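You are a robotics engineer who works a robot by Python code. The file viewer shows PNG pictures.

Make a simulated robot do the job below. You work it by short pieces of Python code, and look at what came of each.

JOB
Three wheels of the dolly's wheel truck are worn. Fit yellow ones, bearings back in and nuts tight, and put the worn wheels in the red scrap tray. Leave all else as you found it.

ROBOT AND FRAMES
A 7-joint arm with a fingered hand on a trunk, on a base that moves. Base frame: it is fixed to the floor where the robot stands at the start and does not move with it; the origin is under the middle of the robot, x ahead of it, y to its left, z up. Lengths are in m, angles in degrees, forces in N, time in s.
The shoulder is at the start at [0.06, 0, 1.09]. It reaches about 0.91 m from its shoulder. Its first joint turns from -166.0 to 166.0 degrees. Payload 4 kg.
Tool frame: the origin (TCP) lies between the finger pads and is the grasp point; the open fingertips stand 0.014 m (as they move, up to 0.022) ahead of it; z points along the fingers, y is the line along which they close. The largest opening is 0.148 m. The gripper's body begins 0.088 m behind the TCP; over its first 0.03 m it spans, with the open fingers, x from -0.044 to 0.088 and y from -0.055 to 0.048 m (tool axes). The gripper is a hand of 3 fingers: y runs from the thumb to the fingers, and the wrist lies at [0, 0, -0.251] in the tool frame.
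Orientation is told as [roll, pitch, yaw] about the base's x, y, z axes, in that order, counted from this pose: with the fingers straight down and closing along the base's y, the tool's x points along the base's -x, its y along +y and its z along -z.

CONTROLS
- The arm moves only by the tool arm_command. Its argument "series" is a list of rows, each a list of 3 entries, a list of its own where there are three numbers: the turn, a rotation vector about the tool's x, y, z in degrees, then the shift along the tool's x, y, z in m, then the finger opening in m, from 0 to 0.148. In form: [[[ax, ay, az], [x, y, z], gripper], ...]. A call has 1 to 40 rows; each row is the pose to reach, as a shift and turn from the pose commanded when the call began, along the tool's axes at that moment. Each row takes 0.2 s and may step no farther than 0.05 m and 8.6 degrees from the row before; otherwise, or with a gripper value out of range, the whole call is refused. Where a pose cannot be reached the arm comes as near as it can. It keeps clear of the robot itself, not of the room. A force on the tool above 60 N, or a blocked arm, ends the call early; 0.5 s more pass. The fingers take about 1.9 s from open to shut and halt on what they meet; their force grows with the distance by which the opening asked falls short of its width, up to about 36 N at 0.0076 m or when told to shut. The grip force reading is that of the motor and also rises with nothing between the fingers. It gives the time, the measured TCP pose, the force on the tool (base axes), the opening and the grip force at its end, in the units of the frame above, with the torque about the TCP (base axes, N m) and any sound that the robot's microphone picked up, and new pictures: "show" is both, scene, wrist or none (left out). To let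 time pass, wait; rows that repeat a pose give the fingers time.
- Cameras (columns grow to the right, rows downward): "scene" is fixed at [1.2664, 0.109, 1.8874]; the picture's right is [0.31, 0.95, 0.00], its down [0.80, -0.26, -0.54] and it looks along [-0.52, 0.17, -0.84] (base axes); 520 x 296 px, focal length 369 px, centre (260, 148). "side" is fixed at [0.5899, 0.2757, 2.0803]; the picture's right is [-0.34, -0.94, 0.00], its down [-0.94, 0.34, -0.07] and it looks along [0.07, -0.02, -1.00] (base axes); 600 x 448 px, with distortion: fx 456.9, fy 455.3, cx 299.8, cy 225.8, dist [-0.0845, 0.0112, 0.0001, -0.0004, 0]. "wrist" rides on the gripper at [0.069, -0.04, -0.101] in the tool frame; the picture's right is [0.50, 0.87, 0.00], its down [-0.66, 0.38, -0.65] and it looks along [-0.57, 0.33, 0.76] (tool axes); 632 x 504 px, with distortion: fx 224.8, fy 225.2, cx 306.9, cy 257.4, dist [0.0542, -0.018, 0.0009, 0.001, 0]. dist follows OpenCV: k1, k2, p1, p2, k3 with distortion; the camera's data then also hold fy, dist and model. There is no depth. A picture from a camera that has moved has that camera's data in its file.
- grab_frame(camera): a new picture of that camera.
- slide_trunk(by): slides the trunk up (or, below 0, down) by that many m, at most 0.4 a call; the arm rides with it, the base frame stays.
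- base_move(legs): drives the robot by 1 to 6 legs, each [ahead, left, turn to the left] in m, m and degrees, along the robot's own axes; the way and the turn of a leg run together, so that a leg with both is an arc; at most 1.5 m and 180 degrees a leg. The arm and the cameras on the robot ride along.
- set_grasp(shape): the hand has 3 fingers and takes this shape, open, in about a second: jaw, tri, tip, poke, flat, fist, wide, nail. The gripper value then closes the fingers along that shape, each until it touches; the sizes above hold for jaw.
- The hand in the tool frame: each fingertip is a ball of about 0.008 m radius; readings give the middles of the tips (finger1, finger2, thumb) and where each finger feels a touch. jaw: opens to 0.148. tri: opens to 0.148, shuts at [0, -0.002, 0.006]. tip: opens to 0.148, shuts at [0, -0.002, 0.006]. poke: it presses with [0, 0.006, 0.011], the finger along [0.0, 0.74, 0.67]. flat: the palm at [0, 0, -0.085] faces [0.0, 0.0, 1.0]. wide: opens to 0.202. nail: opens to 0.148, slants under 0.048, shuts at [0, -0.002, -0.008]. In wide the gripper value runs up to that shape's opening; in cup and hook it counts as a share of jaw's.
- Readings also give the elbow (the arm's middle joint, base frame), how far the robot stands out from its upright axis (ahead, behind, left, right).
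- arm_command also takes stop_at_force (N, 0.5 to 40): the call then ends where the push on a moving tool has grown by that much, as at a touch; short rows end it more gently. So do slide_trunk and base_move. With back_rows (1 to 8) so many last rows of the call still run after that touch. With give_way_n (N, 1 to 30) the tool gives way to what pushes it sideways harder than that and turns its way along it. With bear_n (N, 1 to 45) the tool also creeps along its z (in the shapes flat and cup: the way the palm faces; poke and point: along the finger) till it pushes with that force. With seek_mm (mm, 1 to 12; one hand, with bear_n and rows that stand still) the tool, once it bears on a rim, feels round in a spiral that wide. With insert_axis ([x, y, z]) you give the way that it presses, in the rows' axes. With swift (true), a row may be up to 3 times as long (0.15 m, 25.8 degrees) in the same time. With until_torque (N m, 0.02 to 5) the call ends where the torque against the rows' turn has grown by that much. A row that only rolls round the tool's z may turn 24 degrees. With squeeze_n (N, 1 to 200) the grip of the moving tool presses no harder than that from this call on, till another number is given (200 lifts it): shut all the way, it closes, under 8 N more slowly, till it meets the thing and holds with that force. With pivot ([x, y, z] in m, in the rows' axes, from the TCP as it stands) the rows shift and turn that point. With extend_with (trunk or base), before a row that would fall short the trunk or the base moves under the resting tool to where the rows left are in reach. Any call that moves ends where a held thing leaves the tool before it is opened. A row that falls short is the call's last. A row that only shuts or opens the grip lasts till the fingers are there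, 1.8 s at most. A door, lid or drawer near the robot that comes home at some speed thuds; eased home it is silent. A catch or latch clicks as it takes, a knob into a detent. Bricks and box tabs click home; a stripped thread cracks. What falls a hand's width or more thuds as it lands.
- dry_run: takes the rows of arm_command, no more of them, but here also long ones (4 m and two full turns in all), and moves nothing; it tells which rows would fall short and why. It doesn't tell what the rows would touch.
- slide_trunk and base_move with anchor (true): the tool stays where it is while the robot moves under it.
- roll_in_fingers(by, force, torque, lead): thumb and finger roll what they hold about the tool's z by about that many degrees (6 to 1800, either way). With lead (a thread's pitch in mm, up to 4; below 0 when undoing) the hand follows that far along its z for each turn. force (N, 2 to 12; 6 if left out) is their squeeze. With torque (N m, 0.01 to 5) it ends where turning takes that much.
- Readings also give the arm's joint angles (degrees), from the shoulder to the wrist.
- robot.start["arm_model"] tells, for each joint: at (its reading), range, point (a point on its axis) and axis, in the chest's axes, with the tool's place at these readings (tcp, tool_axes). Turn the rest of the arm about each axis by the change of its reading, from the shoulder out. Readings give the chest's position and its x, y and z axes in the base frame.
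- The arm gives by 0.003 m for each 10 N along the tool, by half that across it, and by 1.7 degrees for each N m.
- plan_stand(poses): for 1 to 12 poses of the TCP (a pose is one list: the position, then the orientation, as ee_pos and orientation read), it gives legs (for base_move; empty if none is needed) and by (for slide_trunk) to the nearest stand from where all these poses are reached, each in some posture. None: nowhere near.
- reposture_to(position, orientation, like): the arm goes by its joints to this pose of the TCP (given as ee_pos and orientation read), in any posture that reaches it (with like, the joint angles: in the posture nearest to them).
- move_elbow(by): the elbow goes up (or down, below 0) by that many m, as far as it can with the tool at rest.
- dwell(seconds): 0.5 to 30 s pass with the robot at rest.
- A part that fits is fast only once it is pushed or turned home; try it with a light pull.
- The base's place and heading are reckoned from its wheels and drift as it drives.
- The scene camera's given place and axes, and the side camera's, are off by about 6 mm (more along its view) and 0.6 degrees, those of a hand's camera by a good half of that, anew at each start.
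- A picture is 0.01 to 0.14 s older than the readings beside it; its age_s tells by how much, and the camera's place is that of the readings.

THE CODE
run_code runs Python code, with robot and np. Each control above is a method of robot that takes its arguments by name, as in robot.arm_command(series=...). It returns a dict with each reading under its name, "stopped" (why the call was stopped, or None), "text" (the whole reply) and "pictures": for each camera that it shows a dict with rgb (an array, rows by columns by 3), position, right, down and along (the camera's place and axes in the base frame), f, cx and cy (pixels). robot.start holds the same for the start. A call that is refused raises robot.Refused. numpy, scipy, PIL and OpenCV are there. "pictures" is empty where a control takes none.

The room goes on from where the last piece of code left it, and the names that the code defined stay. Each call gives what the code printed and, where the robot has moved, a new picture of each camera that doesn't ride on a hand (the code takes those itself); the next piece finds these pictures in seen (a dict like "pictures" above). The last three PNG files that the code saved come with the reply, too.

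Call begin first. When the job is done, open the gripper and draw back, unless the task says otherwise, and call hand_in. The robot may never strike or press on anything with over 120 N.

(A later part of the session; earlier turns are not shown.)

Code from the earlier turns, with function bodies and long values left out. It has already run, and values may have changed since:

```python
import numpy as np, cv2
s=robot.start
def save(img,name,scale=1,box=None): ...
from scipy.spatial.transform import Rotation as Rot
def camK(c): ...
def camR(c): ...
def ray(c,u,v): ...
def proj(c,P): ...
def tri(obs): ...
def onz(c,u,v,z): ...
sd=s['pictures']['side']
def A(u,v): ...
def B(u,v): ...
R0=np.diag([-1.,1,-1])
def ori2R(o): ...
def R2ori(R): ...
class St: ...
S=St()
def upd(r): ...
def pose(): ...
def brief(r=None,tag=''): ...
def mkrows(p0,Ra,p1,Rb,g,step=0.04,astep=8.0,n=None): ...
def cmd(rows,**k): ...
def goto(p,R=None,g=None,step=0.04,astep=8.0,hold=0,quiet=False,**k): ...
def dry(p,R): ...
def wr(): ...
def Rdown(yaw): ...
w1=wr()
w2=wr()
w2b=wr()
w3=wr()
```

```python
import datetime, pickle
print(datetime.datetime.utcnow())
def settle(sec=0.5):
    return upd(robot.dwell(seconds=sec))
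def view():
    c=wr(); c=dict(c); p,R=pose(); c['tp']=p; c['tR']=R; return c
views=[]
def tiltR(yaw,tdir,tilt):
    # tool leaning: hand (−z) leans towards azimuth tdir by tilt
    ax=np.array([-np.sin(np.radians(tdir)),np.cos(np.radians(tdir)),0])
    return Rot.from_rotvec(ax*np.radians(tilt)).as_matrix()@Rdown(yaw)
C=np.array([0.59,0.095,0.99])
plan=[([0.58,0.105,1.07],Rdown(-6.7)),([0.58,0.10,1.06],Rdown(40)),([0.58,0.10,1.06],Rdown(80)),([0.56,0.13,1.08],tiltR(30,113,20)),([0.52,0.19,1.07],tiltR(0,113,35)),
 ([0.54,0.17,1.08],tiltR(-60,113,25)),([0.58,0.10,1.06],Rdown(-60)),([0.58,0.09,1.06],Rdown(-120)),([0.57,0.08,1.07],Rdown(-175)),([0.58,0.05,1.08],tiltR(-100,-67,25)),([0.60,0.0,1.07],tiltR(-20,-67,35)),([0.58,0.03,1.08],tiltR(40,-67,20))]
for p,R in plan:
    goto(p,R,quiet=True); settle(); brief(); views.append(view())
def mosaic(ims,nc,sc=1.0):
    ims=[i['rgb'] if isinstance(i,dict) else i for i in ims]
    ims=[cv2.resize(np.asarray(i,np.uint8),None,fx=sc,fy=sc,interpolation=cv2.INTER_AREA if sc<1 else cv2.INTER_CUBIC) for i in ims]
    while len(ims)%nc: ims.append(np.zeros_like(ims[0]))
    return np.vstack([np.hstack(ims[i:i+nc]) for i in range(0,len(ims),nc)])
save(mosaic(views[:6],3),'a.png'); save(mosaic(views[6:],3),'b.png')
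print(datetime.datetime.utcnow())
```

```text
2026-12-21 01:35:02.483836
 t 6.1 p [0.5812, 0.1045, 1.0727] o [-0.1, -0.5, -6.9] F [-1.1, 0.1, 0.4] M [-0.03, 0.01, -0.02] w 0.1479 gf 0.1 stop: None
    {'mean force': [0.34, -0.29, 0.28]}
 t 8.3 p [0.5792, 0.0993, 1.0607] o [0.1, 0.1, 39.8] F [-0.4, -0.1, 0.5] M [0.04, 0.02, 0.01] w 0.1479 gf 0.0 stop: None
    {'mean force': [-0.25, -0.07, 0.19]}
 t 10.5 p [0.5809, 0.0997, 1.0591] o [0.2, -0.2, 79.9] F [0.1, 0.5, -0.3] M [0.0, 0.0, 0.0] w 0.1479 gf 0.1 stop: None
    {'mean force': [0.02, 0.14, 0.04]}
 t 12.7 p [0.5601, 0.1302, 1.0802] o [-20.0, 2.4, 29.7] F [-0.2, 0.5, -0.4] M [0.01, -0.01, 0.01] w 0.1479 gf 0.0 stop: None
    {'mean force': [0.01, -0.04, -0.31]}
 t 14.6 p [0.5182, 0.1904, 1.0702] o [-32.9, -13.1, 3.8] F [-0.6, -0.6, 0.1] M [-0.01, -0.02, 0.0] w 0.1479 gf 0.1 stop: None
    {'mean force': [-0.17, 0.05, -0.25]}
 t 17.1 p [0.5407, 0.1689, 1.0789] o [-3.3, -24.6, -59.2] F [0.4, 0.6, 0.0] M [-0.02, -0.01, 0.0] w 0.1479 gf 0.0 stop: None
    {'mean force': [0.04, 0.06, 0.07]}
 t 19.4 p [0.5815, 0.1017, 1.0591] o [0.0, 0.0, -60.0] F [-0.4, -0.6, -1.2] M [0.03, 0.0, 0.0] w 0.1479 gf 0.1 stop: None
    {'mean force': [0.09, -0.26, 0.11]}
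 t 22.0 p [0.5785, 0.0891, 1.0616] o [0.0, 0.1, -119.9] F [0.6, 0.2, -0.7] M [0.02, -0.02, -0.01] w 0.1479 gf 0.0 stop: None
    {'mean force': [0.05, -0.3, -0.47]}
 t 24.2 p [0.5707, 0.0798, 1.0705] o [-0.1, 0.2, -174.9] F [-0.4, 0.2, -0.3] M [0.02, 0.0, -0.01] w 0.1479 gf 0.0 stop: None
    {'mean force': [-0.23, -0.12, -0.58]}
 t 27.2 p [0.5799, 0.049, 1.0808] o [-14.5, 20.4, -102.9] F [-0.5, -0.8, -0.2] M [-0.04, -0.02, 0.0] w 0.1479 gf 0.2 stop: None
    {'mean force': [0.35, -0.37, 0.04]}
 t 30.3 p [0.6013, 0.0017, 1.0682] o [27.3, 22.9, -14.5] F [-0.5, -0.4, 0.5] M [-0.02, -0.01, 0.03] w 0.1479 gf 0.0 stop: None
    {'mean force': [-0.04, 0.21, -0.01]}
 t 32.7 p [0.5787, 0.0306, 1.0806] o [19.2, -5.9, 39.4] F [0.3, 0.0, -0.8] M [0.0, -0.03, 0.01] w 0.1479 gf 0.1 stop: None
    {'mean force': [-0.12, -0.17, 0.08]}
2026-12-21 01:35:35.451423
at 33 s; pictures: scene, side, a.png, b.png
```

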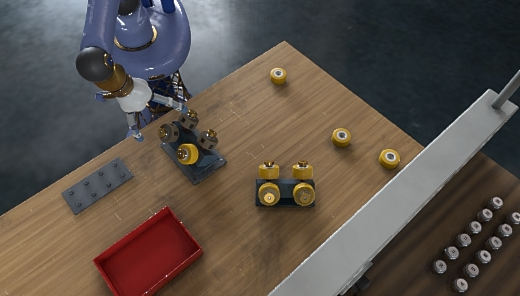

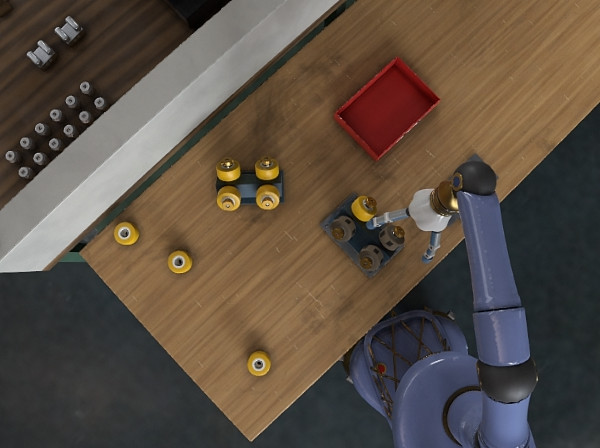

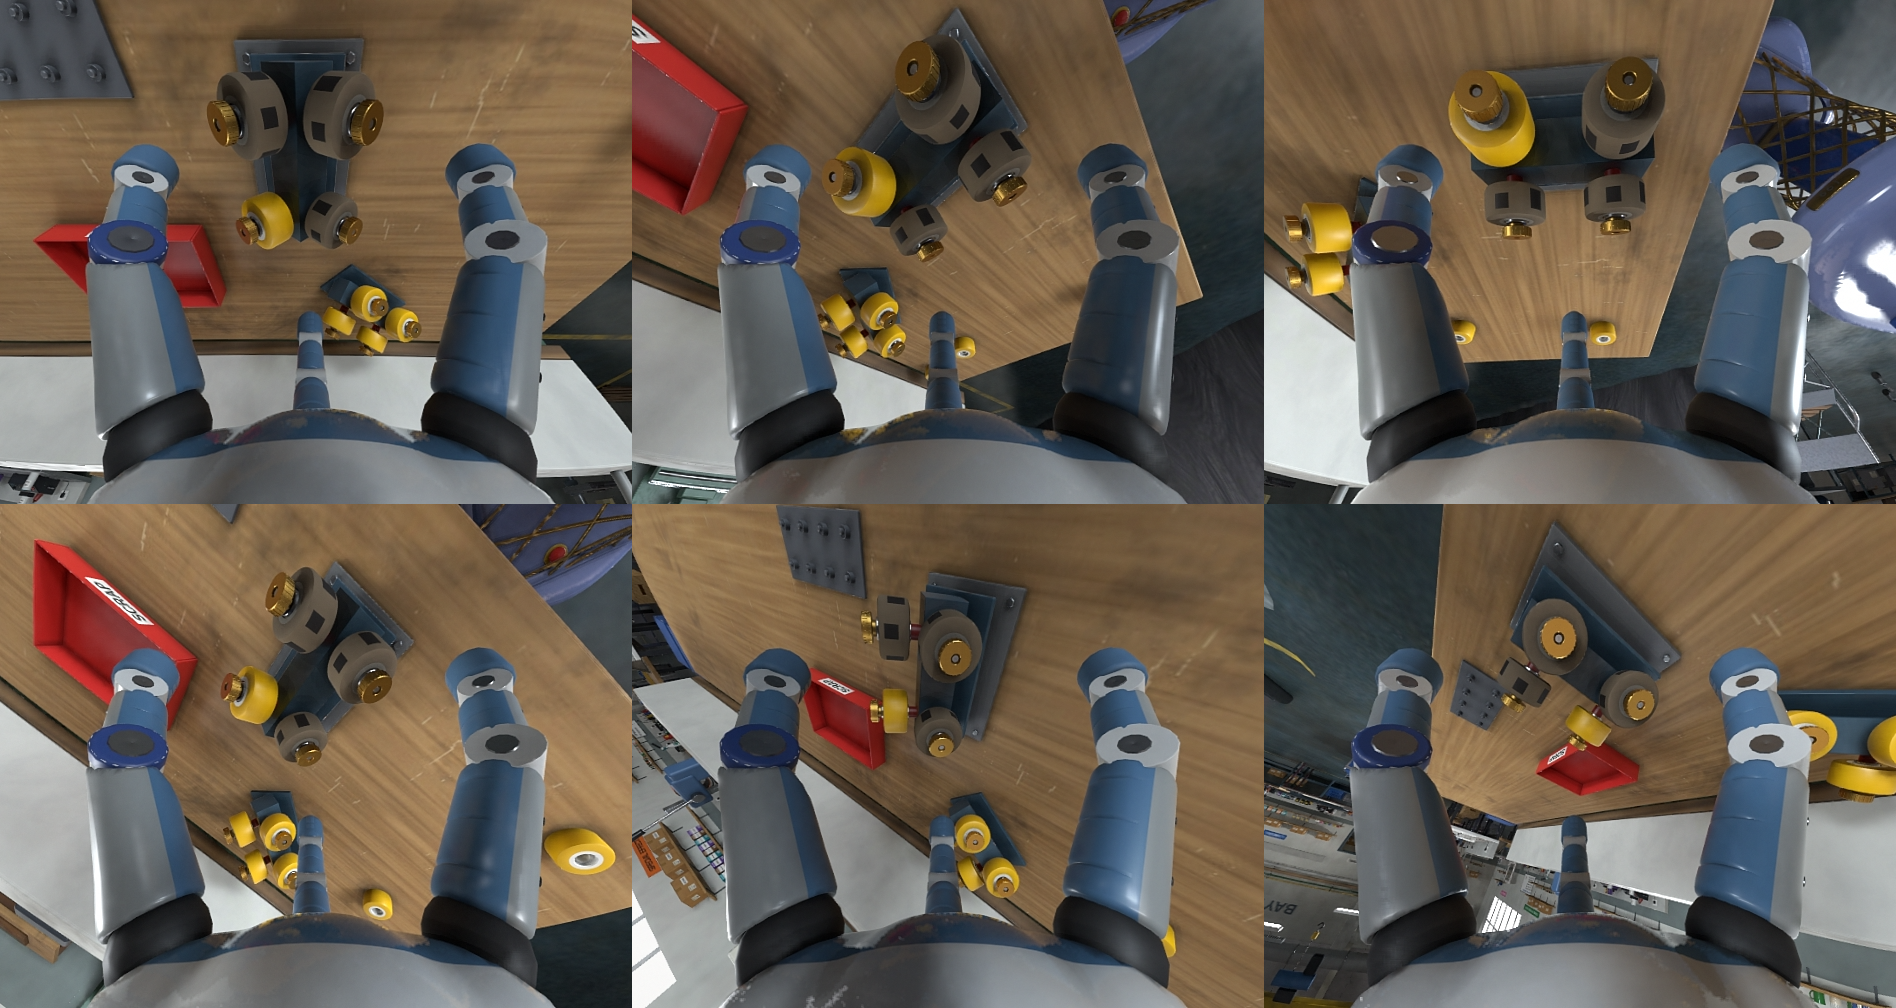

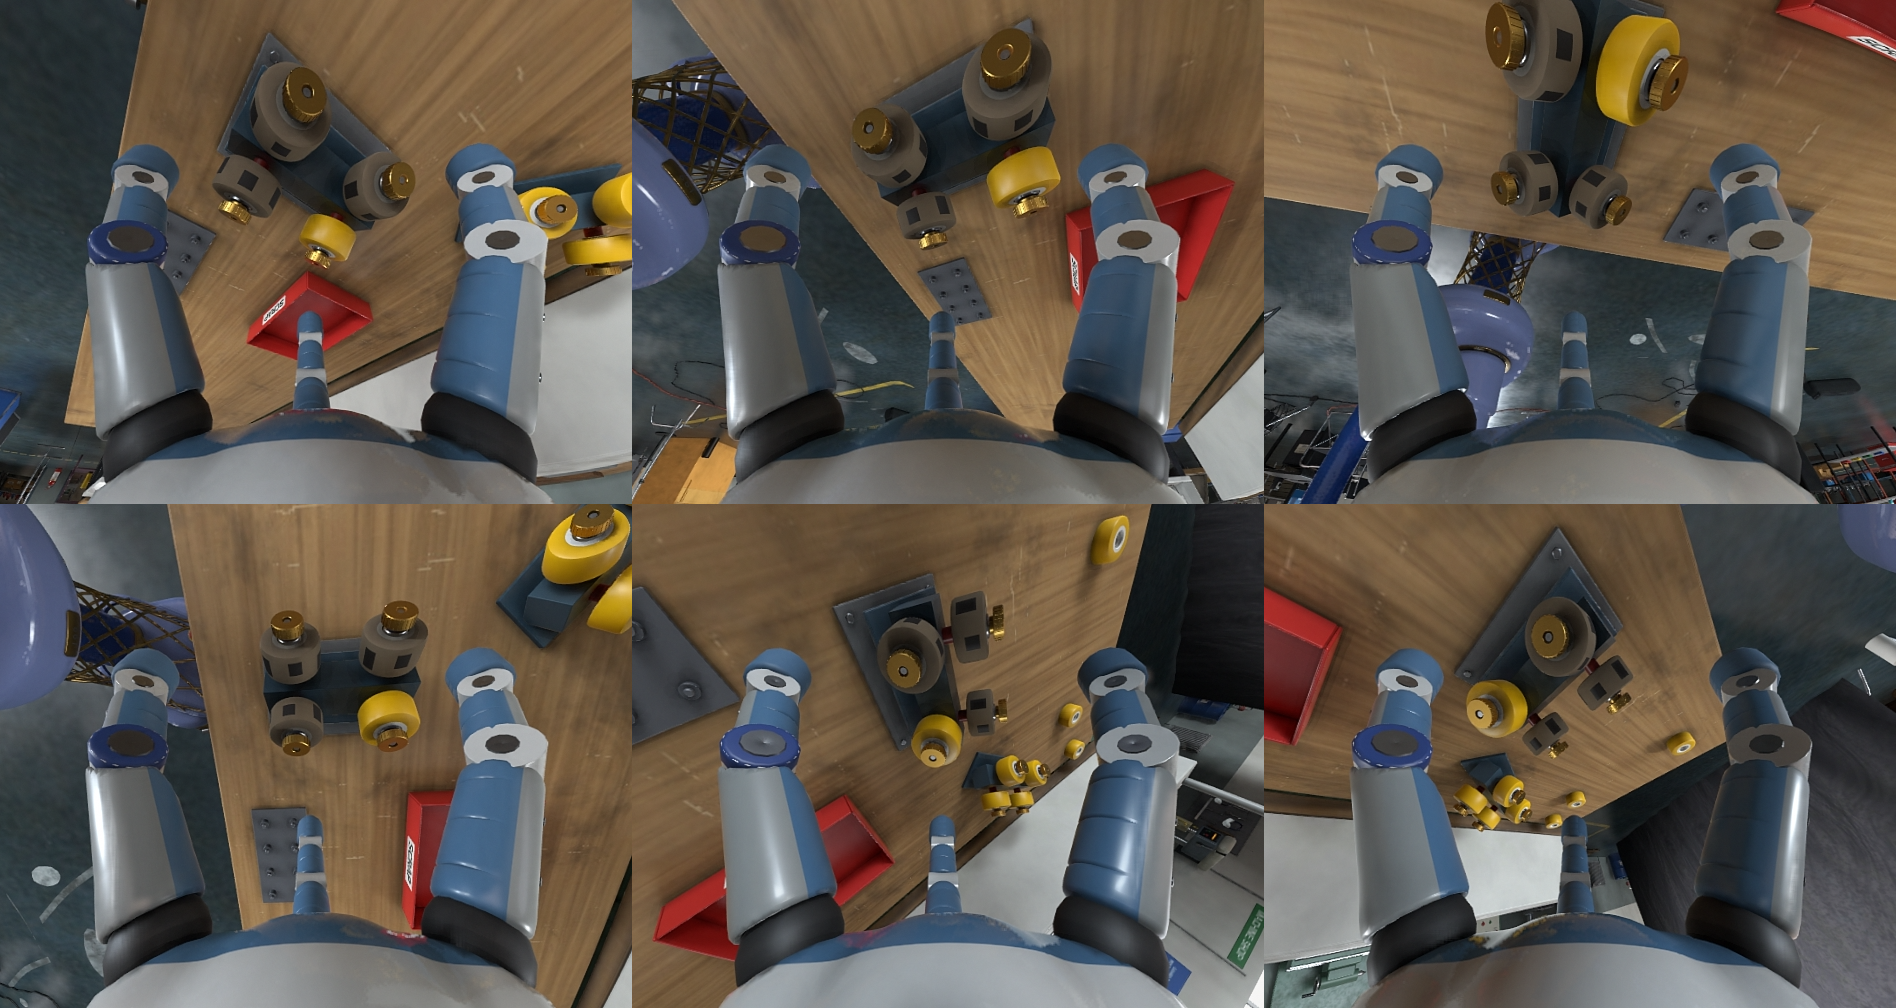

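```python
from scipy.optimize import least_squares
# camera-in-tool as reported
for v in views[:3]:
    print(v['tR'].T@(v['position']-v['tp']), (camR(v)@v['tR']).round(4).tolist())
# hand mask from low variance over views
st=np.array([v['rgb'] for v in views]).astype(float)
hm=np.zeros((504,632),np.uint8)
for poly in [[(105,140),(182,140),(182,260),(215,390),(215,440),(85,470),(82,230)],[(440,140),(520,140),(552,225),(552,470),(418,430),(420,390),(450,250)],[(292,306),(328,306),(335,410),(288,410)],[(60,504),(90,460),(200,420),(310,400),(430,420),(540,460),(580,504)]]:
    cv2.fillPoly(hm,[np.array(poly)],1)
handmask=cv2.dilate(hm,np.ones((7,7)))>0
def ortho(c,z,x0,x1,y0,y1,res):
    xs=np.arange(x0,x1,res);ys=np.arange(y0,y1,res)
    X,Y=np.meshgrid(xs,ys); P=np.stack([X.ravel(),Y.ravel(),np.full(X.size,z)],1)
    uv,ok=fproj(c,P)
    mx=np.where(ok,uv[:,0],-10).reshape(X.shape).astype(np.float32);my=np.where(ok,uv[:,1],-10).reshape(X.shape).astype(np.float32)
    return cv2.remap(np.asarray(c['rgb'],np.uint8),mx,my,cv2.INTER_CUBIC),mx,my
def fproj(c,P):
    K,d=camK(c); Q=(np.atleast_2d(P)-np.array(c['position']))@camR(c).T
    z=np.maximum(Q[:,2],1e-6);x=Q[:,0]/z;y=Q[:,1]/z;r2=x*x+y*y
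    f=1+d[0]*r2+d[1]*r2*r2+d[4]*r2**3
    xd=x*f+2*d[2]*x*y+d[3]*(r2+2*x*x); yd=y*f+d[2]*(r2+2*y*y)+2*d[3]*x*y
    return np.stack([K[0,0]*xd+K[0,2],K[1,1]*yd+K[1,2]],1),(Q[:,2]>0)&(r2<4.0)
os_=[ortho(v,0.87,0.35,0.85,-0.2,0.4,0.001)[0] for v in views]
save(mosaic(os_[:8],4,0.9),'a.png')
```

```text
[ 0.0684 -0.039  -0.1005] [[0.4988, 0.8668, -0.0003], [-0.6561, 0.3774, -0.6537], [-0.5664, 0.3262, 0.7569]]
[ 0.0687 -0.0416 -0.101 ] [[0.5003, 0.8659, 0.002], [-0.6548, 0.3799, -0.6533], [-0.5665, 0.3255, 0.7571]]
[ 0.0693 -0.0408 -0.1006] [[0.499, 0.8666, -0.0019], [-0.6573, 0.3771, -0.6526], [-0.5648, 0.3269, 0.7578]]
at 33 s; pictures: a.png
```

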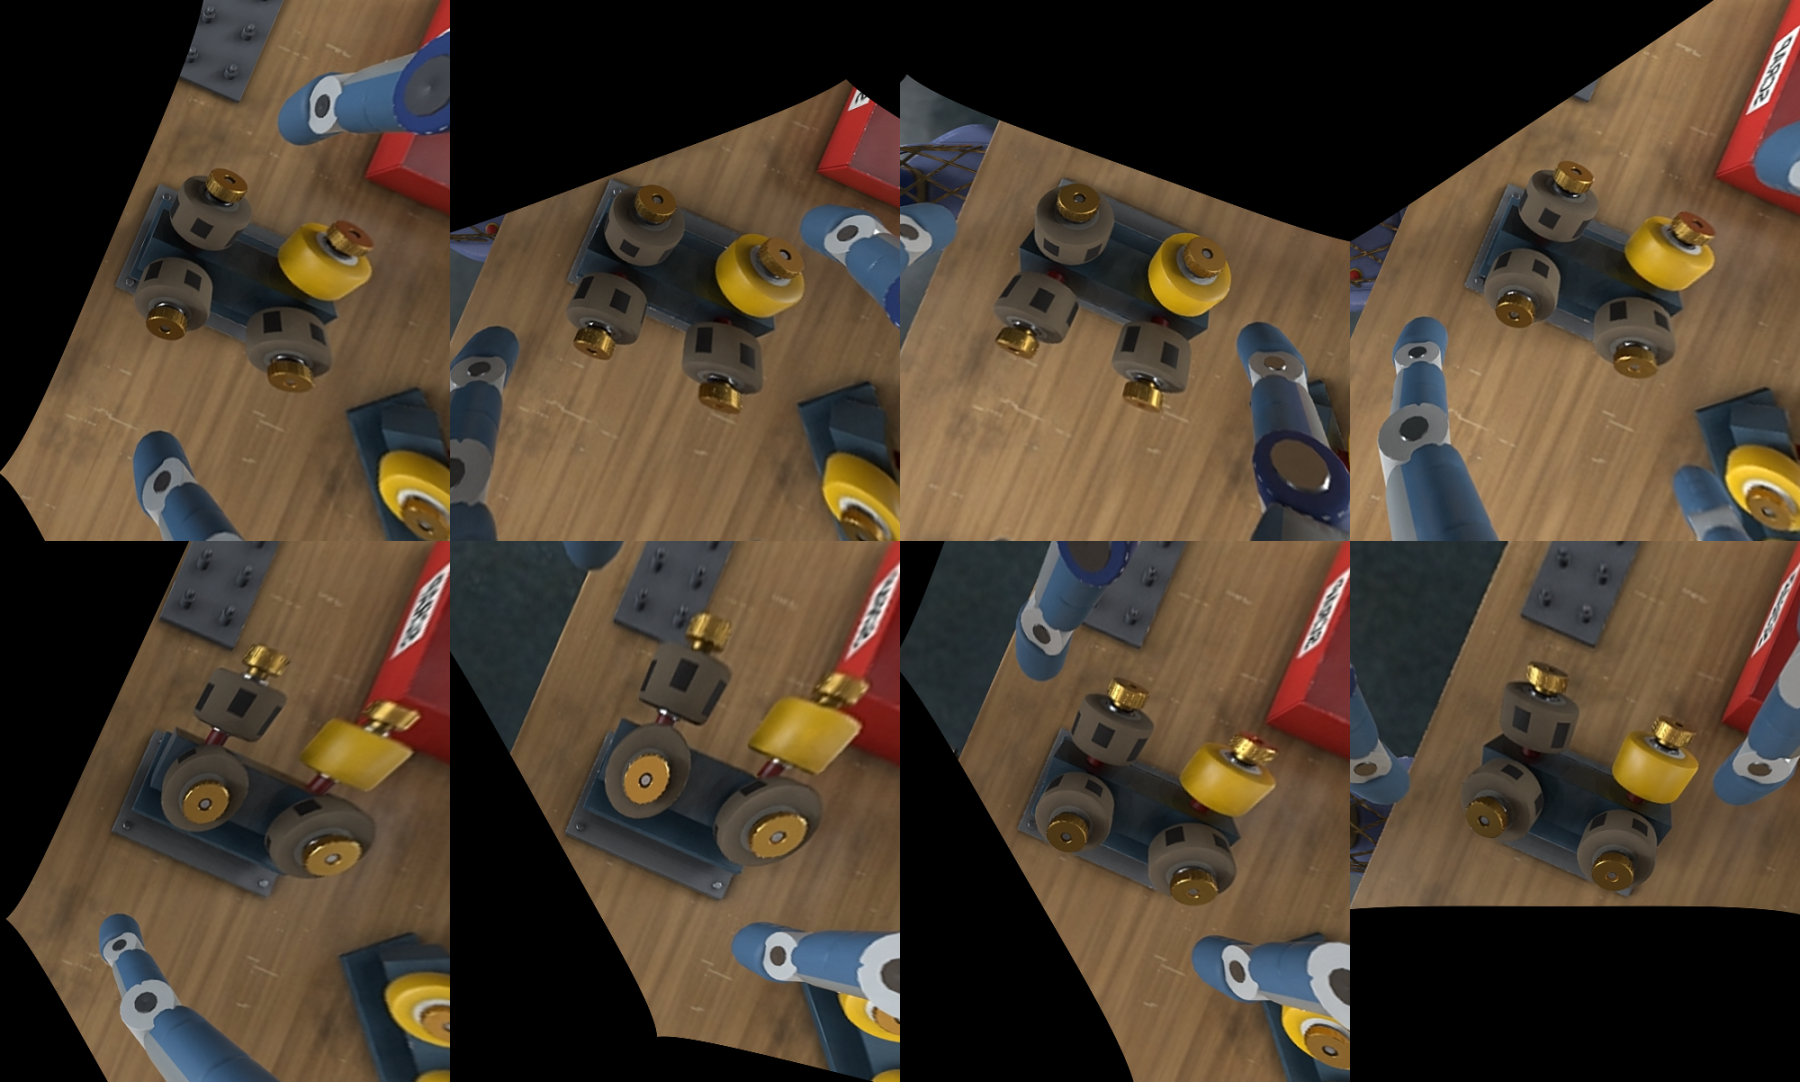

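```python
def woodmask(o):
    hsv=cv2.cvtColor(o,cv2.COLOR_RGB2HSV).astype(int)
    m=(hsv[...,0]>=10)&(hsv[...,0]<=21)&(hsv[...,1]>70)&(hsv[...,1]<150)&(hsv[...,2]>70)
    return cv2.morphologyEx(m.astype(np.uint8),cv2.MORPH_CLOSE,np.ones((5,5)))>0
def prep(v,z,box,res):
    o,mx,my=ortho(v,z,*box,res)
    ok=(mx>3)&(mx<628)&(my>3)&(my<500)
    ok&=~(cv2.remap(handmask.astype(np.uint8),mx,my,cv2.INTER_NEAREST)>0)
    ok&=woodmask(o)
    g=np.log(cv2.cvtColor(o,cv2.COLOR_RGB2GRAY).astype(np.float32)+5)
    hp=cv2.GaussianBlur(g,(0,0),1.0)-cv2.GaussianBlur(g,(0,0),5)
    # local scale
    sx=np.hypot(np.gradient(mx,axis=1),np.gradient(my,axis=1));sy=np.hypot(np.gradient(mx,axis=0),np.gradient(my,axis=0))
    ok&=np.minimum(sx,sy)>0.35*res/0.001
    return hp,ok,mx,my
def tracks_plane(vs,z,box,res=0.001,H=16,Sr=9,thr=0.75):
    pr=[prep(v,z,box,res) for v in vs]
    oks=[cv2.erode(p[1].astype(np.uint8),np.ones((2*H+7,2*H+7)),borderValue=0)>0 for p in pr]
    tr=[];used=np.zeros_like(oks[0],np.uint8)
    for i,(hp,ok,mx,my) in enumerate(pr):
        m=(oks[i]&(used==0)).astype(np.uint8)
        m[:H+Sr+1]=0;m[-H-Sr-1:]=0;m[:,:H+Sr+1]=0;m[:,-H-Sr-1:]=0
        pts=cv2.goodFeaturesToTrack(hp,40,0.05,18,mask=m,blockSize=15)
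        if pts is None: continue
        for x,y in pts[:,0].astype(int):
            T=hp[y-H:y+H+1,x-H:x+H+1]; t=[(i,mx[y,x],my[y,x])]
            for j,(h2,o2,mx2,my2) in enumerate(pr):
                if j==i or not oks[j][y,x]: continue
                r=cv2.matchTemplate(h2[y-H-Sr:y+H+Sr+1,x-H-Sr:x+H+Sr+1],T,cv2.TM_CCOEFF_NORMED)
                a,b=np.unravel_index(r.argmax(),r.shape)
                if r[a,b]<thr or a in(0,2*Sr) or b in(0,2*Sr): continue
                q=r[a-1:a+2,b-1:b+2].astype(float)
                gq=np.array([q[1,2]-q[1,0],q[2,1]-q[0,1]])/2
                Hq=np.array([[q[1,2]-2*q[1,1]+q[1,0],(q[2,2]-q[2,0]-q[0,2]+q[0,0])/4],[(q[2,2]-q[2,0]-q[0,2]+q[0,0])/4,q[2,1]-2*q[1,1]+q[0,1]]])
                if np.linalg.eigvalsh(-Hq).min()<0.015: continue
                d=-np.linalg.solve(Hq,gq); xx=x+b-Sr+d[0];yy=y+a-Sr+d[1]
                t.append((j,float(cv2.getRectSubPix(mx2,(1,1),(xx,yy))[0,0]),float(cv2.getRectSubPix(my2,(1,1),(xx,yy))[0,0])))
            if len(t)>=3:
                tr.append(t); cv2.circle(used,(int(x),int(y)),12,1,-1)
    return tr
trk=tracks_plane(views,0.87,(0.3,0.9,-0.25,0.45))
print(len(trk),np.bincount([o[0] for t in trk for o in t]))
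cp0=np.mean([v['tR'].T@(v['position']-v['tp']) for v in views],0)
cR0=Rot.from_matrix([ (camR(v)@v['tR']).T for v in views]).mean().as_matrix()  # cam->tool
print(cp0,np.std([v['tR'].T@(v['position']-v['tp']) for v in views],0),cR0.T)
def corr(v,x,src='cam'):
    c=dict(v)
    if src=='cam':
        Rc=Rot.from_matrix(camR(v).T).as_matrix(); pc=np.array(v['position'])
    else:
        Rc=v['tR']@cR0; pc=v['tp']+v['tR']@cp0
    c['position']=pc+Rc@x[:3]; R=Rc@Rot.from_rotvec(x[3:6]).as_matrix()
    c['right'],c['down'],c['along']=R.T
    return c
def rays(c,uv):
    K,d=camK(c)
    p=cv2.undistortPointsIter(np.array(uv,float).reshape(-1,1,2),K,d,None,None,(cv2.TERM_CRITERIA_COUNT|cv2.TERM_CRITERIA_EPS,100,1e-10))[:,0]
    return np.c_[p,np.ones(len(p))]
ob=np.array([(k,*o) for k,t in enumerate(trk) for o in t]); kk=ob[:,0].astype(int);vi=ob[:,1].astype(int);nr=rays(views[0],ob[:,2:])
def res_plane(x,src,dv=None):
    cs=[corr(v,x,src) for v in views]
    O=np.array([c['position'] for c in cs])[vi];Rs=np.array([camR(c).T for c in cs])[vi]
    D=np.einsum('nij,nj->ni',Rs,nr); P=O+D*((x[6]-O[:,2])/D[:,2])[:,None]
    M=np.zeros((kk.max()+1,3));np.add.at(M,kk,P);M/=np.bincount(kk)[:,None]
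    return ((P-M[kk])[:,:2]*1000*(0.25/(O[:,2]-x[6]))[:,None]).ravel()
for src in('cam','ee'):
    x0=np.r_[np.zeros(6),0.87]
    o=least_squares(res_plane,x0,args=(src,),loss='soft_l1',f_scale=0.5,x_scale=0.001)
    print(src,np.median(np.abs(res_plane(x0,src))),np.median(np.abs(o.fun)),o.x)
```

```text
132 [51 42 39 71 25 15 50 36 21 55 33 23]
[ 0.0685 -0.0401 -0.1007] [0.0006 0.0009 0.0006] [[ 0.5     0.866  -0.0004]
 [-0.6553  0.3781 -0.654 ]
 [-0.5662  0.3273  0.7565]]
cam 1.9739531027740567 0.34435291629098974 [-0.0019  0.0006 -0.0039 -0.0035 -0.0016 -0.0007  0.8498]
ee 1.8753969655740759 0.21548679522768505 [-0.0011 -0.     -0.0026 -0.0026 -0.0043  0.0016  0.8485]
at 33 s; pictures: none, as the robot has not moved
```

```python
xc=o.x.copy()
vs2=[corr(v,xc,'ee') for v in views]
trk=tracks_plane(vs2,xc[6],(0.3,0.9,-0.3,0.5),Sr=5,thr=0.7)
print(len(trk),np.bincount([o[0] for t in trk for o in t]))
ob=np.array([(k,*o) for k,t in enumerate(trk) for o in t]); kk=ob[:,0].astype(int);vi=ob[:,1].astype(int);nr=rays(views[0],ob[:,2:])
def corr(v,x,src=0.0):
    # src: weight of the camera's own reported pose
    c=dict(v); a={'cam':1.0,'ee':0.0}.get(src,src)
    R1=Rot.from_matrix(camR(v).T); p1=np.array(v['position'])
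    R2=Rot.from_matrix(v['tR']@cR0); p2=v['tp']+v['tR']@cp0
    Rc=(R2*Rot.from_rotvec((R2.inv()*R1).as_rotvec()*a)).as_matrix(); pc=p2+a*(p1-p2)
    c['position']=pc+Rc@x[:3]; R=Rc@Rot.from_rotvec(x[3:6]).as_matrix()
    c['right'],c['down'],c['along']=R.T
    return c
for src in(1.0,0.7,0.5,0.3,0.0):
    o=least_squares(res_plane,xc,args=(src,),loss='soft_l1',f_scale=0.5,x_scale=0.001)
    print(src,np.median(np.abs(o.fun)),o.cost,o.x)
```

```text
231 [ 99  75  87 113  88  50  88  76  72 143  76  52]
1.0 0.4484617682112805 257.70720386610094 [-0.0011  0.001  -0.0056 -0.0044 -0.0039 -0.0008  0.8485]
0.7 0.3418509445019821 174.18140138127896 [-0.0009  0.0004 -0.0042 -0.0041 -0.0045 -0.0001  0.8484]
0.5 0.30712308540147226 135.0585684960701 [-0.0009  0.0001 -0.0035 -0.004  -0.0048  0.0003  0.8483]
0.3 0.27128928441034994 113.6630806849397 [-0.0008 -0.0003 -0.003  -0.0039 -0.0052  0.0008  0.8482]
0.0 0.25896332751173423 120.67956289825098 [-0.0006 -0.0006 -0.0024 -0.0036 -0.006   0.0019  0.8479]
at 33 s; pictures: none, as the robot has not moved
```

```python
XC=least_squares(res_plane,xc,args=(0.25,),loss='soft_l1',f_scale=0.5,x_scale=0.001).x
print(XC)
V=[corr(v,XC,0.25) for v in views]
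obsN={'NR':[(0,217,121),(1,280,68),(2,365,78),(10,271,167),(11,285,133)],
'NL':[(0,367,122),(1,380,193),(4,323,155),(5,294,133),(6,307,91),(7,238,127)],
'FR':[(0,244,232),(1,202,177),(2,212,91),(10,302,251),(11,215,210)],
'FL':[(0,349,230),(4,309,243),(5,377,201),(6,400,181),(7,375,51)]}
N={}
for k,l in obsN.items():
    N[k],e=tri([(V[i],u,v) for i,u,v in l]); print(k,N[k],e)
def crop(c,P,half=40,sc=5,circles=(),pts=(),grid=False):
    u,v=fproj(c,P)[0][0]; x0=int(round(u))-half;y0=int(round(v))-half
    im=cv2.copyMakeBorder(np.asarray(c['rgb'],np.uint8),400,400,400,400,cv2.BORDER_CONSTANT)
    x0=int(np.clip(x0,-390,632+390-2*half));y0=int(np.clip(y0,-390,504+390-2*half))
    im=cv2.resize(im[y0+400:y0+400+2*half,x0+400:x0+400+2*half],None,fx=sc,fy=sc,interpolation=cv2.INTER_CUBIC).copy()
    T=lambda uv:((uv-[x0,y0]+0.5)*sc-0.5)
    for cc in circles:
        uv=T(fproj(c,circ(*cc[:3],n=48))[0]); col=cc[3] if len(cc)>3 else (0,255,0)
        for q in uv: cv2.circle(im,(int(round(q[0])),int(round(q[1]))),1,col,-1)
    for Pp in pts:
        q=T(fproj(c,Pp)[0][0]); cv2.drawMarker(im,(int(round(q[0])),int(round(q[1]))),(255,0,255),cv2.MARKER_CROSS,9,1)
    cv2.putText(im,f'{x0},{y0} x{sc}',(3,12),cv2.FONT_HERSHEY_SIMPLEX,0.45,(255,255,255),1)
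    return im
def basis(a):
    a=np.array(a,float);a/=np.linalg.norm(a); b=np.cross(a,[1,0,0] if abs(a[0])<0.9 else [0,1,0]);b/=np.linalg.norm(b);return b,np.cross(a,b)
def circ(Cc,a,r,n=48):
    b,c=basis(a);t=np.arange(n)*2*np.pi/n
    return np.array(Cc)+r*(np.outer(np.cos(t),b)+np.outer(np.sin(t),c))
Lg=(N['FL']-N['NL']+N['FR']-N['NR'])/2; print(Lg,np.linalg.norm(Lg),np.degrees(np.arctan2(Lg[1],Lg[0])))
Wd=(N['NL']-N['NR']+N['FL']-N['FR'])/2; print(Wd,np.linalg.norm(Wd),np.degrees(np.arctan2(Wd[1],Wd[0])))
def axd(az,tilt): return np.array([np.cos(np.radians(az))*np.sin(np.radians(tilt)),np.sin(np.radians(az))*np.sin(np.radians(tilt)),np.cos(np.radians(tilt))])
a=axd(113.3,45);P=N['NL']
ims=[crop(V[i],P-0.02*a,55,4,[(P,a,0.014),(P,a,0.004),(P-0.02*a,a,0.026,(255,0,0)),(P-0.045*a,a,0.026,(0,255,255))]) for i in (0,2,4,5,6,7,10,11)]
save(mosaic(ims,4),'a.png')
```

```text
[-0.0008 -0.0003 -0.0028 -0.0038 -0.0053  0.0009  0.8482]
NR [0.5707 0.0216 0.9741] [0.002, 0.0004, 0.0009, 0.0013, 0.0009]
NL [0.5243 0.1305 0.97  ] [0.0018, 0.0016, 0.001, 0.0009, 0.0017, 0.0012]
FR [0.6625 0.0619 0.9743] [0.0005, 0.0007, 0.0013, 0.0021, 0.0009]
FL [0.6201 0.1701 0.9682] [0.0019, 0.001, 0.0006, 0.0003, 0.0025]
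[ 0.0938  0.04   -0.0008] 0.10194509987969826 23.08881825559559
[-0.0445  0.1086 -0.0051] 0.11743701720237597 112.27272456339206
at 33 s; pictures: a.png
```

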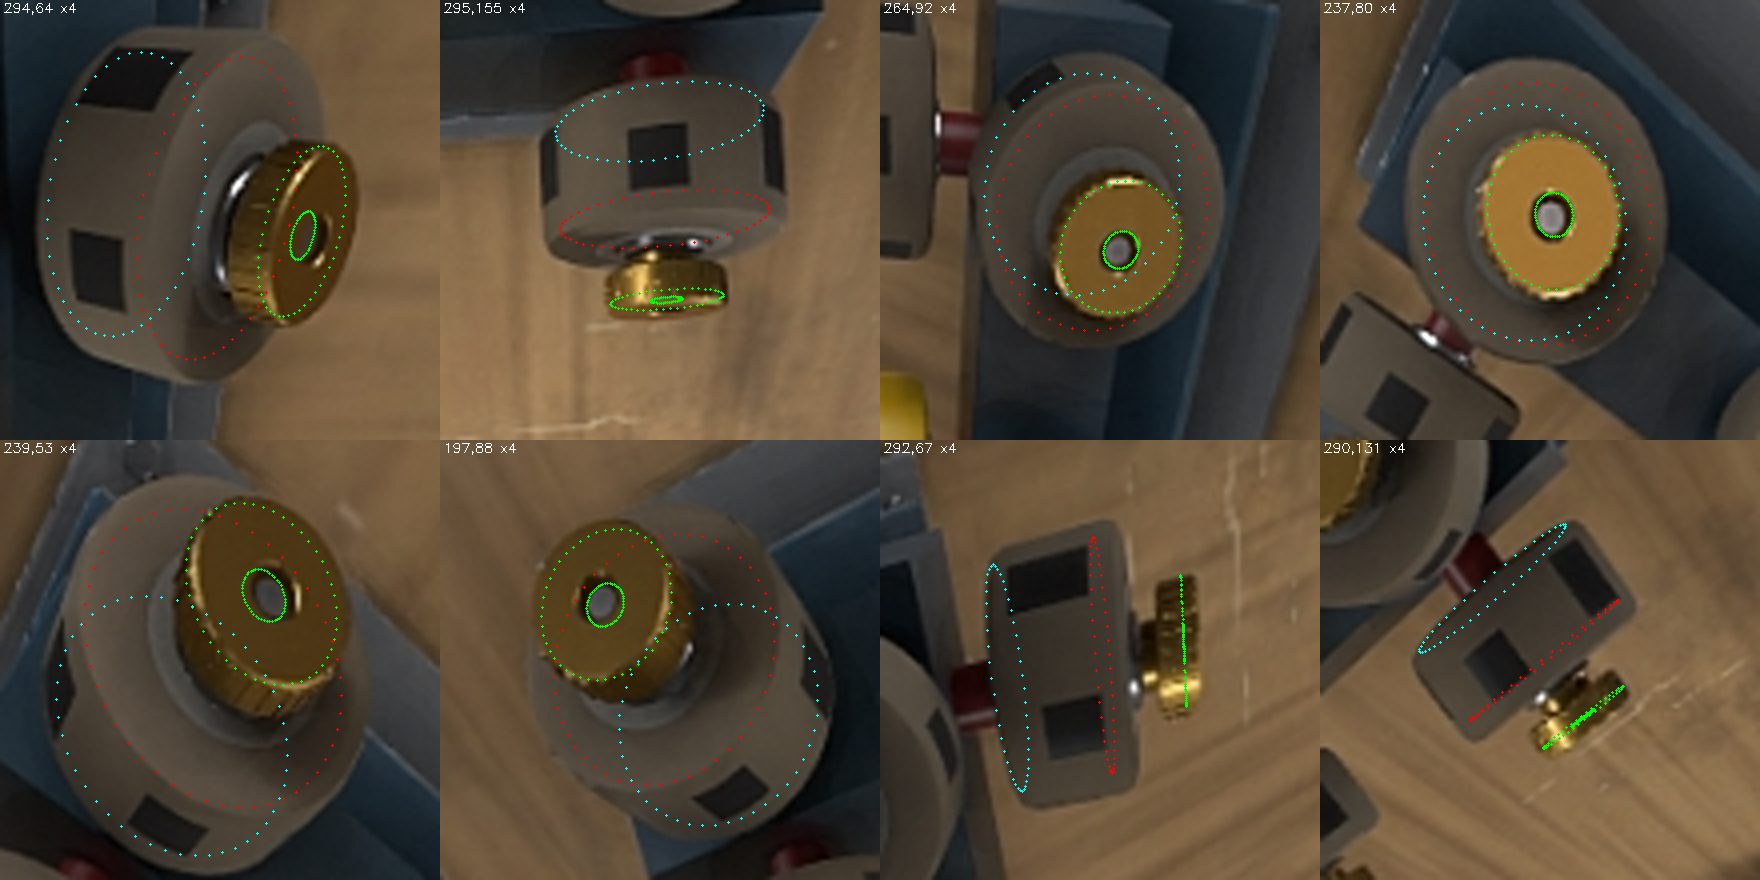

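```python
def look():
    settle(); return corr(view(),XC,0.25)
ZT=0.848
goto([0.61,-0.17,1.06],Rdown(0),quiet=True)
pv=[]
for p,R in [([0.63,-0.19,0.95],Rdown(0)),([0.62,-0.22,0.93],Rdown(-50)),([0.60,-0.20,0.93],Rdown(60))]:
    goto(p,R); pv.append(look())
goto([0.58,-0.12,1.10],Rdown(20),quiet=True)
goto([0.42,0.42,1.10],Rdown(20),quiet=True)
yv=[]
for p,R in [([0.41,0.50,0.96],Rdown(20)),([0.39,0.48,0.92],Rdown(20)),([0.37,0.49,0.93],Rdown(80))]:
    goto(p,R); yv.append(look())
save(mosaic(pv+yv,3),'a.png')
```

```text
t 35.3 p [0.6308, -0.1881, 0.9474] o [-0.1, 0.2, 0.4] F [0.3, -0.4, -0.3] M [0.02, 0.01, 0.0] w 0.1479 gf 0.1 stop: None
    {"joints allow a turn about the tool's z of": [310.0, -60.0]}
 t 37.7 p [0.62, -0.221, 0.9309] o [0.0, -0.1, -50.3] F [0.0, 0.6, 0.3] M [-0.02, 0.02, 0.0] w 0.1479 gf 0.0 stop: None
    {"joints allow a turn about the tool's z of": [260.0, -100.0]}
 t 41.4 p [0.601, -0.1999, 0.9304] o [0.1, 0.2, 60.1] F [0.5, -0.1, 1.1] M [-0.05, 0.01, -0.03] w 0.1479 gf 0.1 stop: None
    {"joints allow a turn about the tool's z of": [360.0, -20.0]}
 t 48.3 p [0.4109, 0.4994, 0.9584] o [0.2, -0.1, 20.0] F [0.2, 0.0, -0.2] M [0.0, 0.02, 0.01] w 0.1479 gf 0.0 stop: None
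    {"joints allow a turn about the tool's z of": [240.0, -130.0]}
 t 49.6 p [0.3892, 0.4803, 0.9208] o [0.3, -0.2, 20.1] F [-0.4, -0.1, 1.1] M [-0.01, 0.0, 0.01] w 0.1479 gf 0.2 stop: None
    {"joints allow a turn about the tool's z of": [250.0, -140.0]}
 t 52.0 p [0.3703, 0.4915, 0.9317] o [-0.1, 0.3, 79.9] F [0.2, 0.8, 0.4] M [-0.01, -0.02, -0.01] w 0.1479 gf 0.2 stop: None
    {"joints allow a turn about the tool's z of": [310.0, -80.0]}
at 53 s; pictures: scene, side, a.png
```

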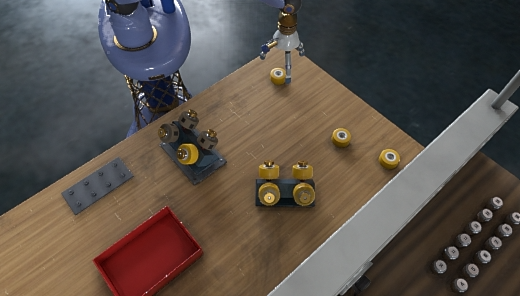

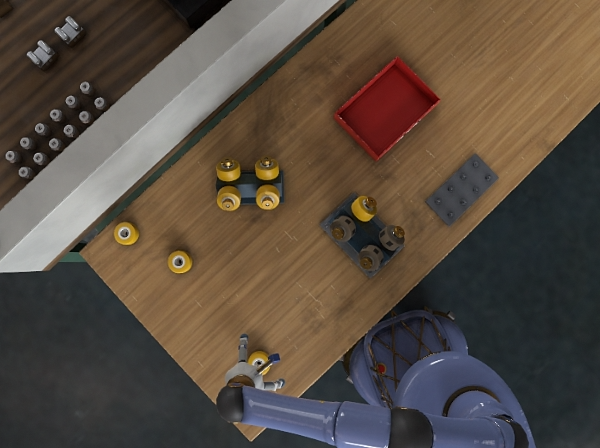

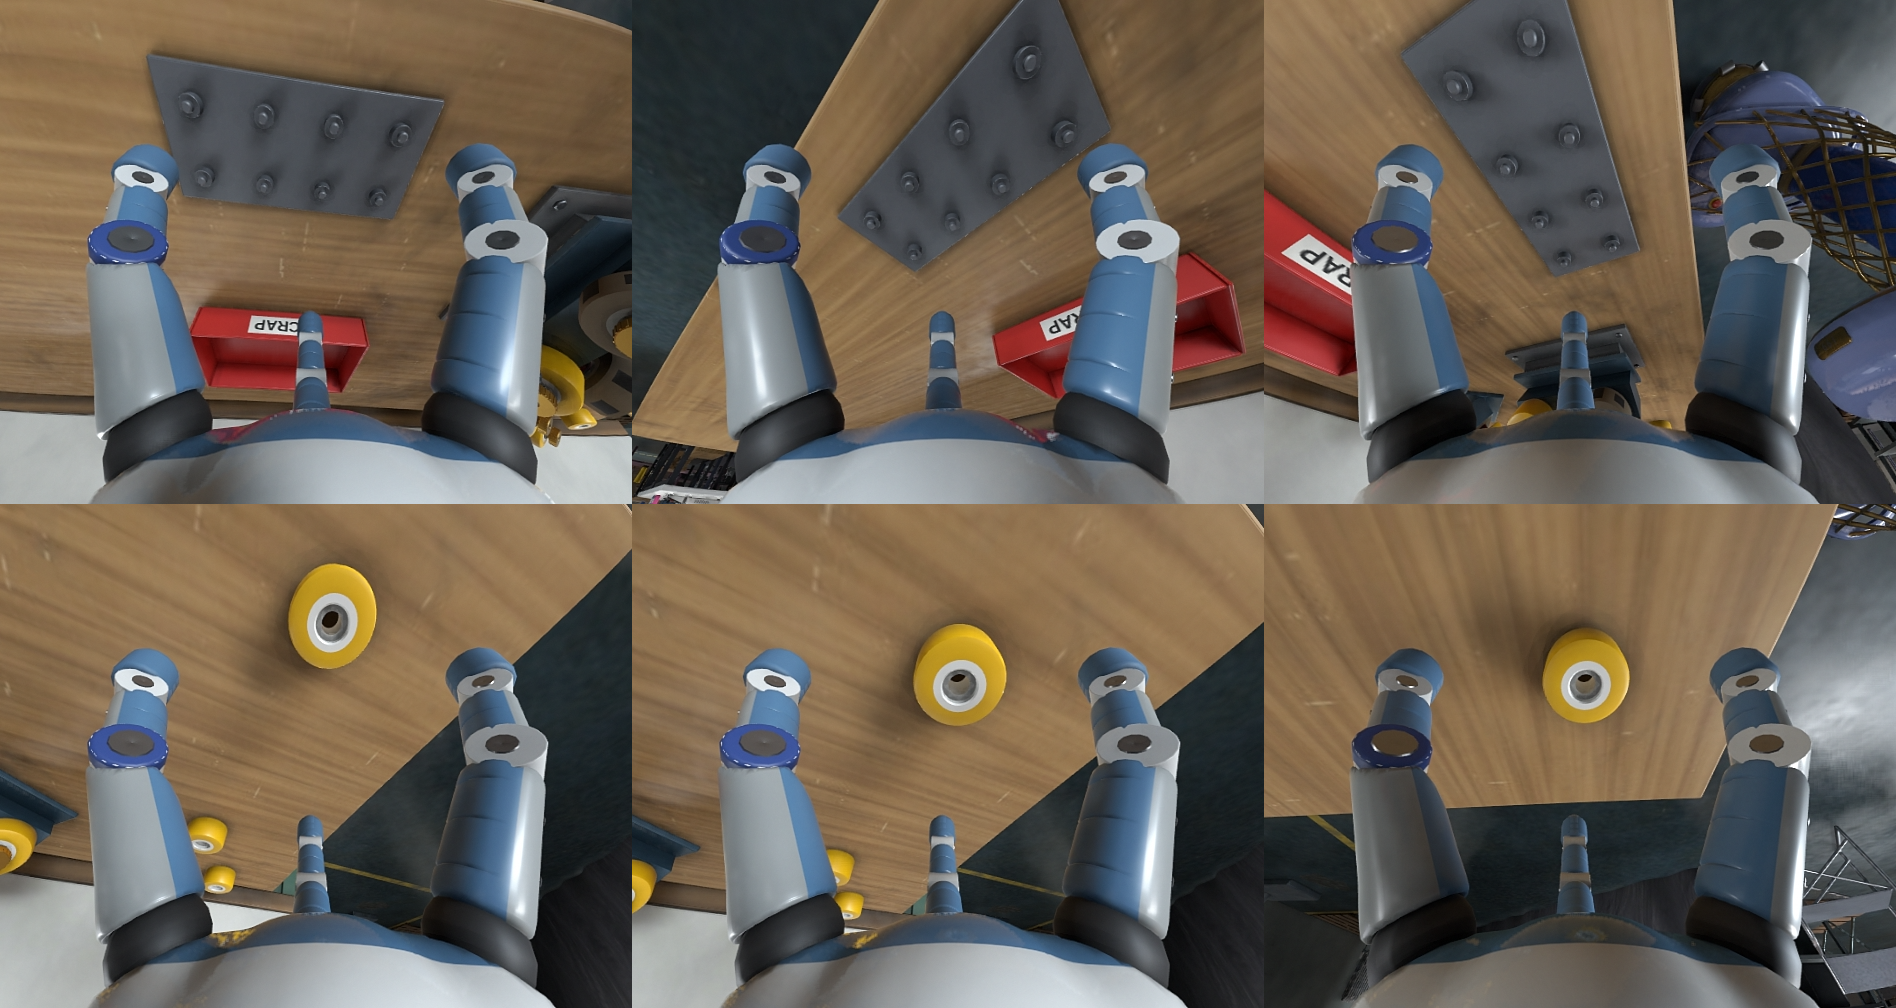

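```python
Y1,e=tri([(yv[0],332,620-504),(yv[1],961-632,686-504),(yv[2],1586-1264,684-504)]);print(Y1,e)
up=np.array([0,0,1.])
ims=[crop(c,Y1,60,5,[(Y1,up,0.011),(Y1,up,0.017),(Y1,up,0.029)]) for c in yv]
Pg,e=tri([(pv[0],333,129),(pv[1],960-632,133),(pv[2],1594-1264,200)]);print(Pg,e)
Pg,e=tri([(pv[0],263,118),(pv[1],908-632,184),(pv[2],1569-1264,136)]);print(Pg,e)
Pg,e=tri([(pv[0],402,137),(pv[1],1029-632,62),(pv[2],1612-1264,245)]);print(Pg,e)
ims+=[crop(c,Pg,30,10,[]) for c in pv]
save(mosaic(ims,3),'a.png')
```

```text
[0.3669 0.4717 0.8769] [0.0012, 0.0012, 0.0007]
[ 0.5845 -0.1947  0.8595] [0.0014, 0.0006, 0.0009]
[ 0.6042 -0.2427  0.8612] [0.0014, 0.0011, 0.0003]
[ 0.5638 -0.1472  0.8598] [0.0011, 0.0004, 0.0007]
at 53 s; pictures: a.png
```

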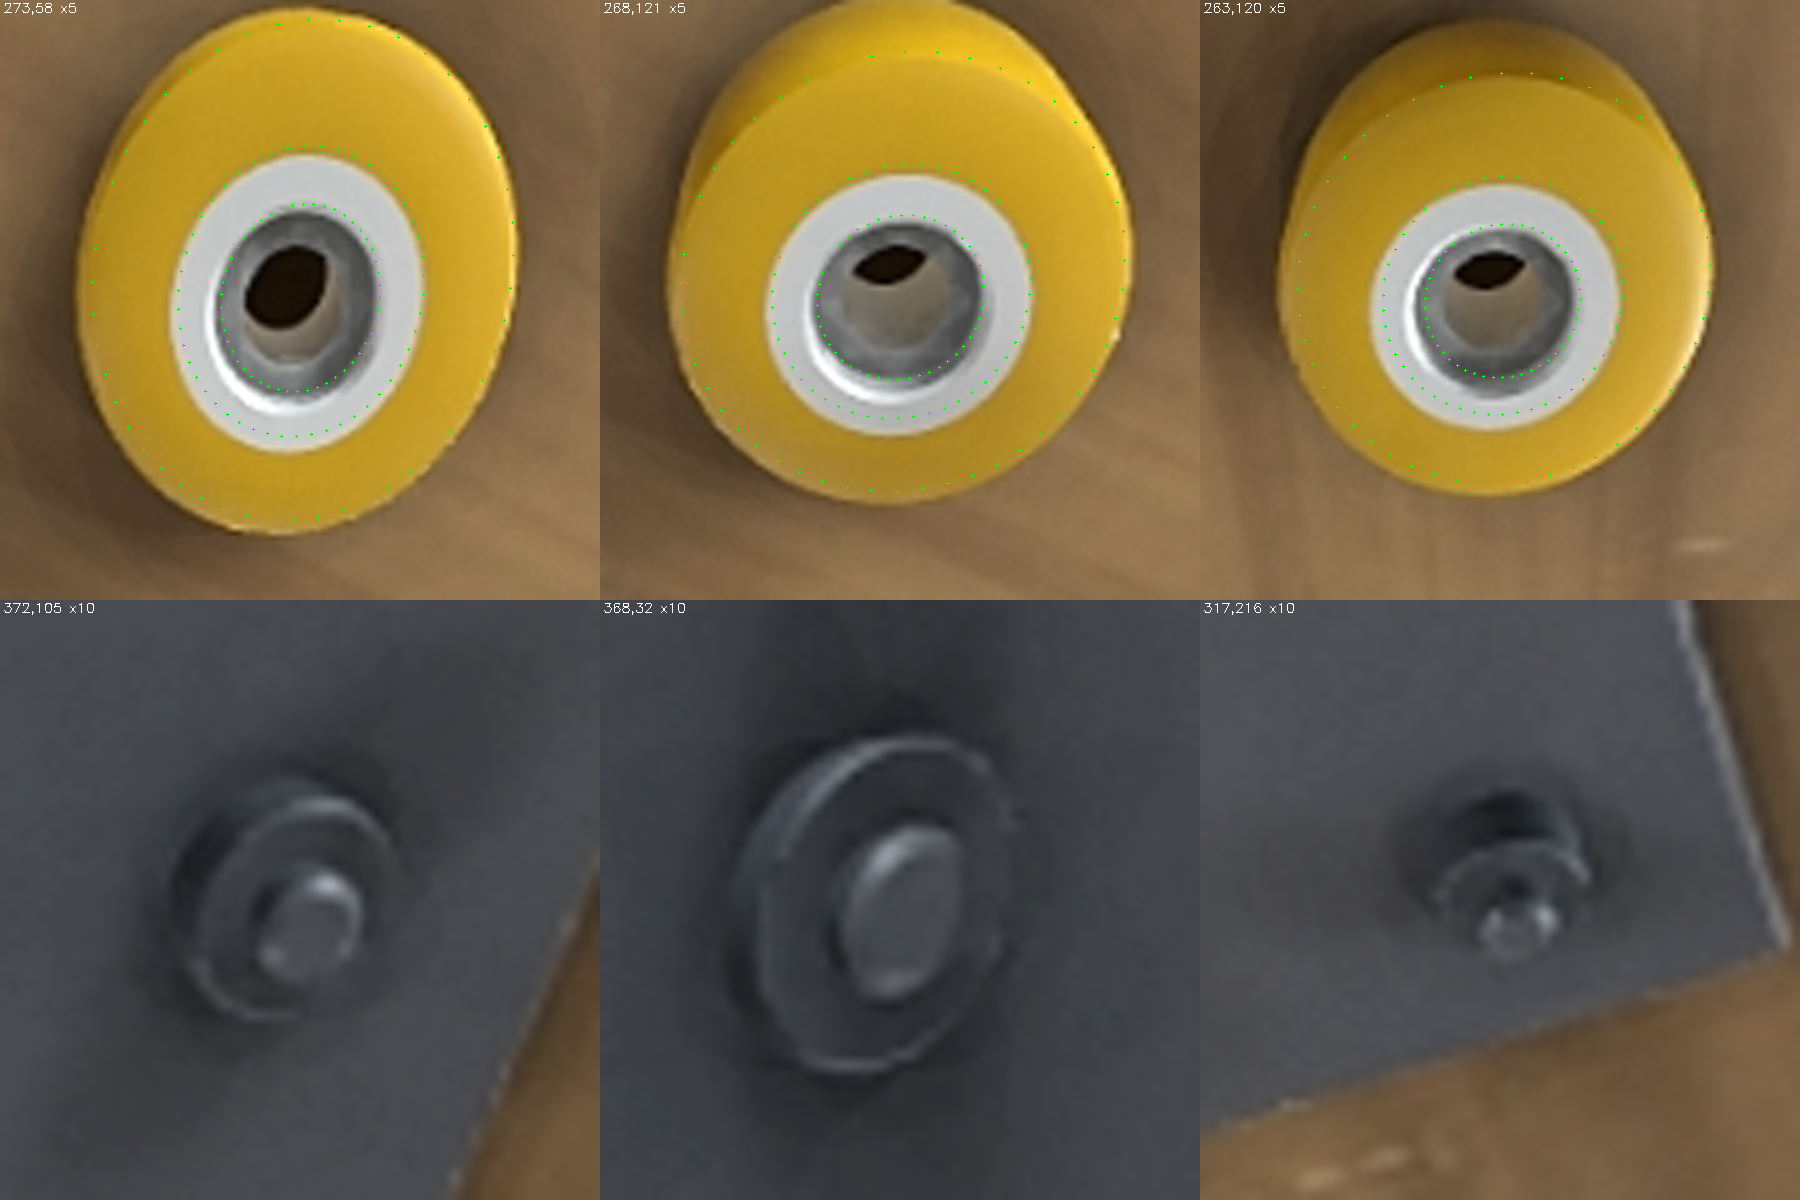

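```python
TH=23.1
nv=np.array([np.cos(np.radians(TH)),np.sin(np.radians(TH)),0]);ev=np.array([-nv[1],nv[0],0])
def ne(P): P=np.array(P,float); return np.array([P@nv,P@ev,P[2]])
def xy(n,e,z): return n*nv+e*ev+z*up
for nm,px,z in [('corner',(252,440),ZT),('corner2',(82,252),ZT),('Y1',(259,364),.878),('Y2',(179.5,262),.878),('Y3',(125.5,233),.878),('t1',(377,159),.89),('t2',(335,117),.89),('t3',(397,58),.89),('t4',(440,100),.89)]:
    P=onz(sd,*px,z);print(nm,P,ne(P))
goto([0.33,0.45,1.12],Rdown(80),quiet=True)
fv=[]
for p,R in [([0.25,0.52,1.15],Rdown(40)),([0.2,0.52,1.15],Rdown(90)),([0.2,0.5,1.15],Rdown(140))]:
    goto(p,R); fv.append(look())
save(mosaic(fv,3),'a.png')
```

```text
corner [0.178  0.5591 0.848 ] [0.3831 0.4445 0.848 ]
corner2 [0.8096 0.832  0.848 ] [1.0711 0.4476 0.848 ]
Y1 [0.3686 0.4681 0.878 ] [0.5227 0.286  0.878 ]
Y2 [0.6902 0.577  0.878 ] [0.8612 0.2599 0.878 ]
Y3 [0.8124 0.6896 0.878 ] [1.0178 0.3156 0.878 ]
t1 [ 0.7707 -0.0071  0.89  ] [ 0.7061 -0.3089  0.89  ]
t2 [0.9158 0.0582 0.89  ] [ 0.8652 -0.3057  0.89  ]
t3 [ 1.016  -0.1598  0.89  ] [ 0.8718 -0.5456  0.89  ]
t4 [ 0.8661 -0.2273  0.89  ] [ 0.7075 -0.5489  0.89  ]
 t 55.6 p [0.2504, 0.5185, 1.149] o [-0.2, 0.0, 39.9] F [0.0, 0.0, 0.1] M [0.0, -0.03, -0.03] w 0.1479 gf 0.1 stop: None
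    {"joints allow a turn about the tool's z of": [240.0, -120.0]}
 t 57.9 p [0.1989, 0.5192, 1.1513] o [-0.1, 0.0, 89.7] F [0.3, 0.0, -0.8] M [0.04, 0.0, 0.0] w 0.1479 gf 0.1 stop: None
    {"joints allow a turn about the tool's z of": [290.0, -80.0]}
 t 60.2 p [0.2008, 0.5011, 1.1494] o [-0.1, 0.2, 140.4] F [-0.2, 0.1, -0.1] M [-0.01, 0.0, 0.0] w 0.1479 gf 0.1 stop: None
    {"joints allow a turn about the tool's z of": [340.0, -30.0]}
at 61 s; pictures: scene, side, a.png
```

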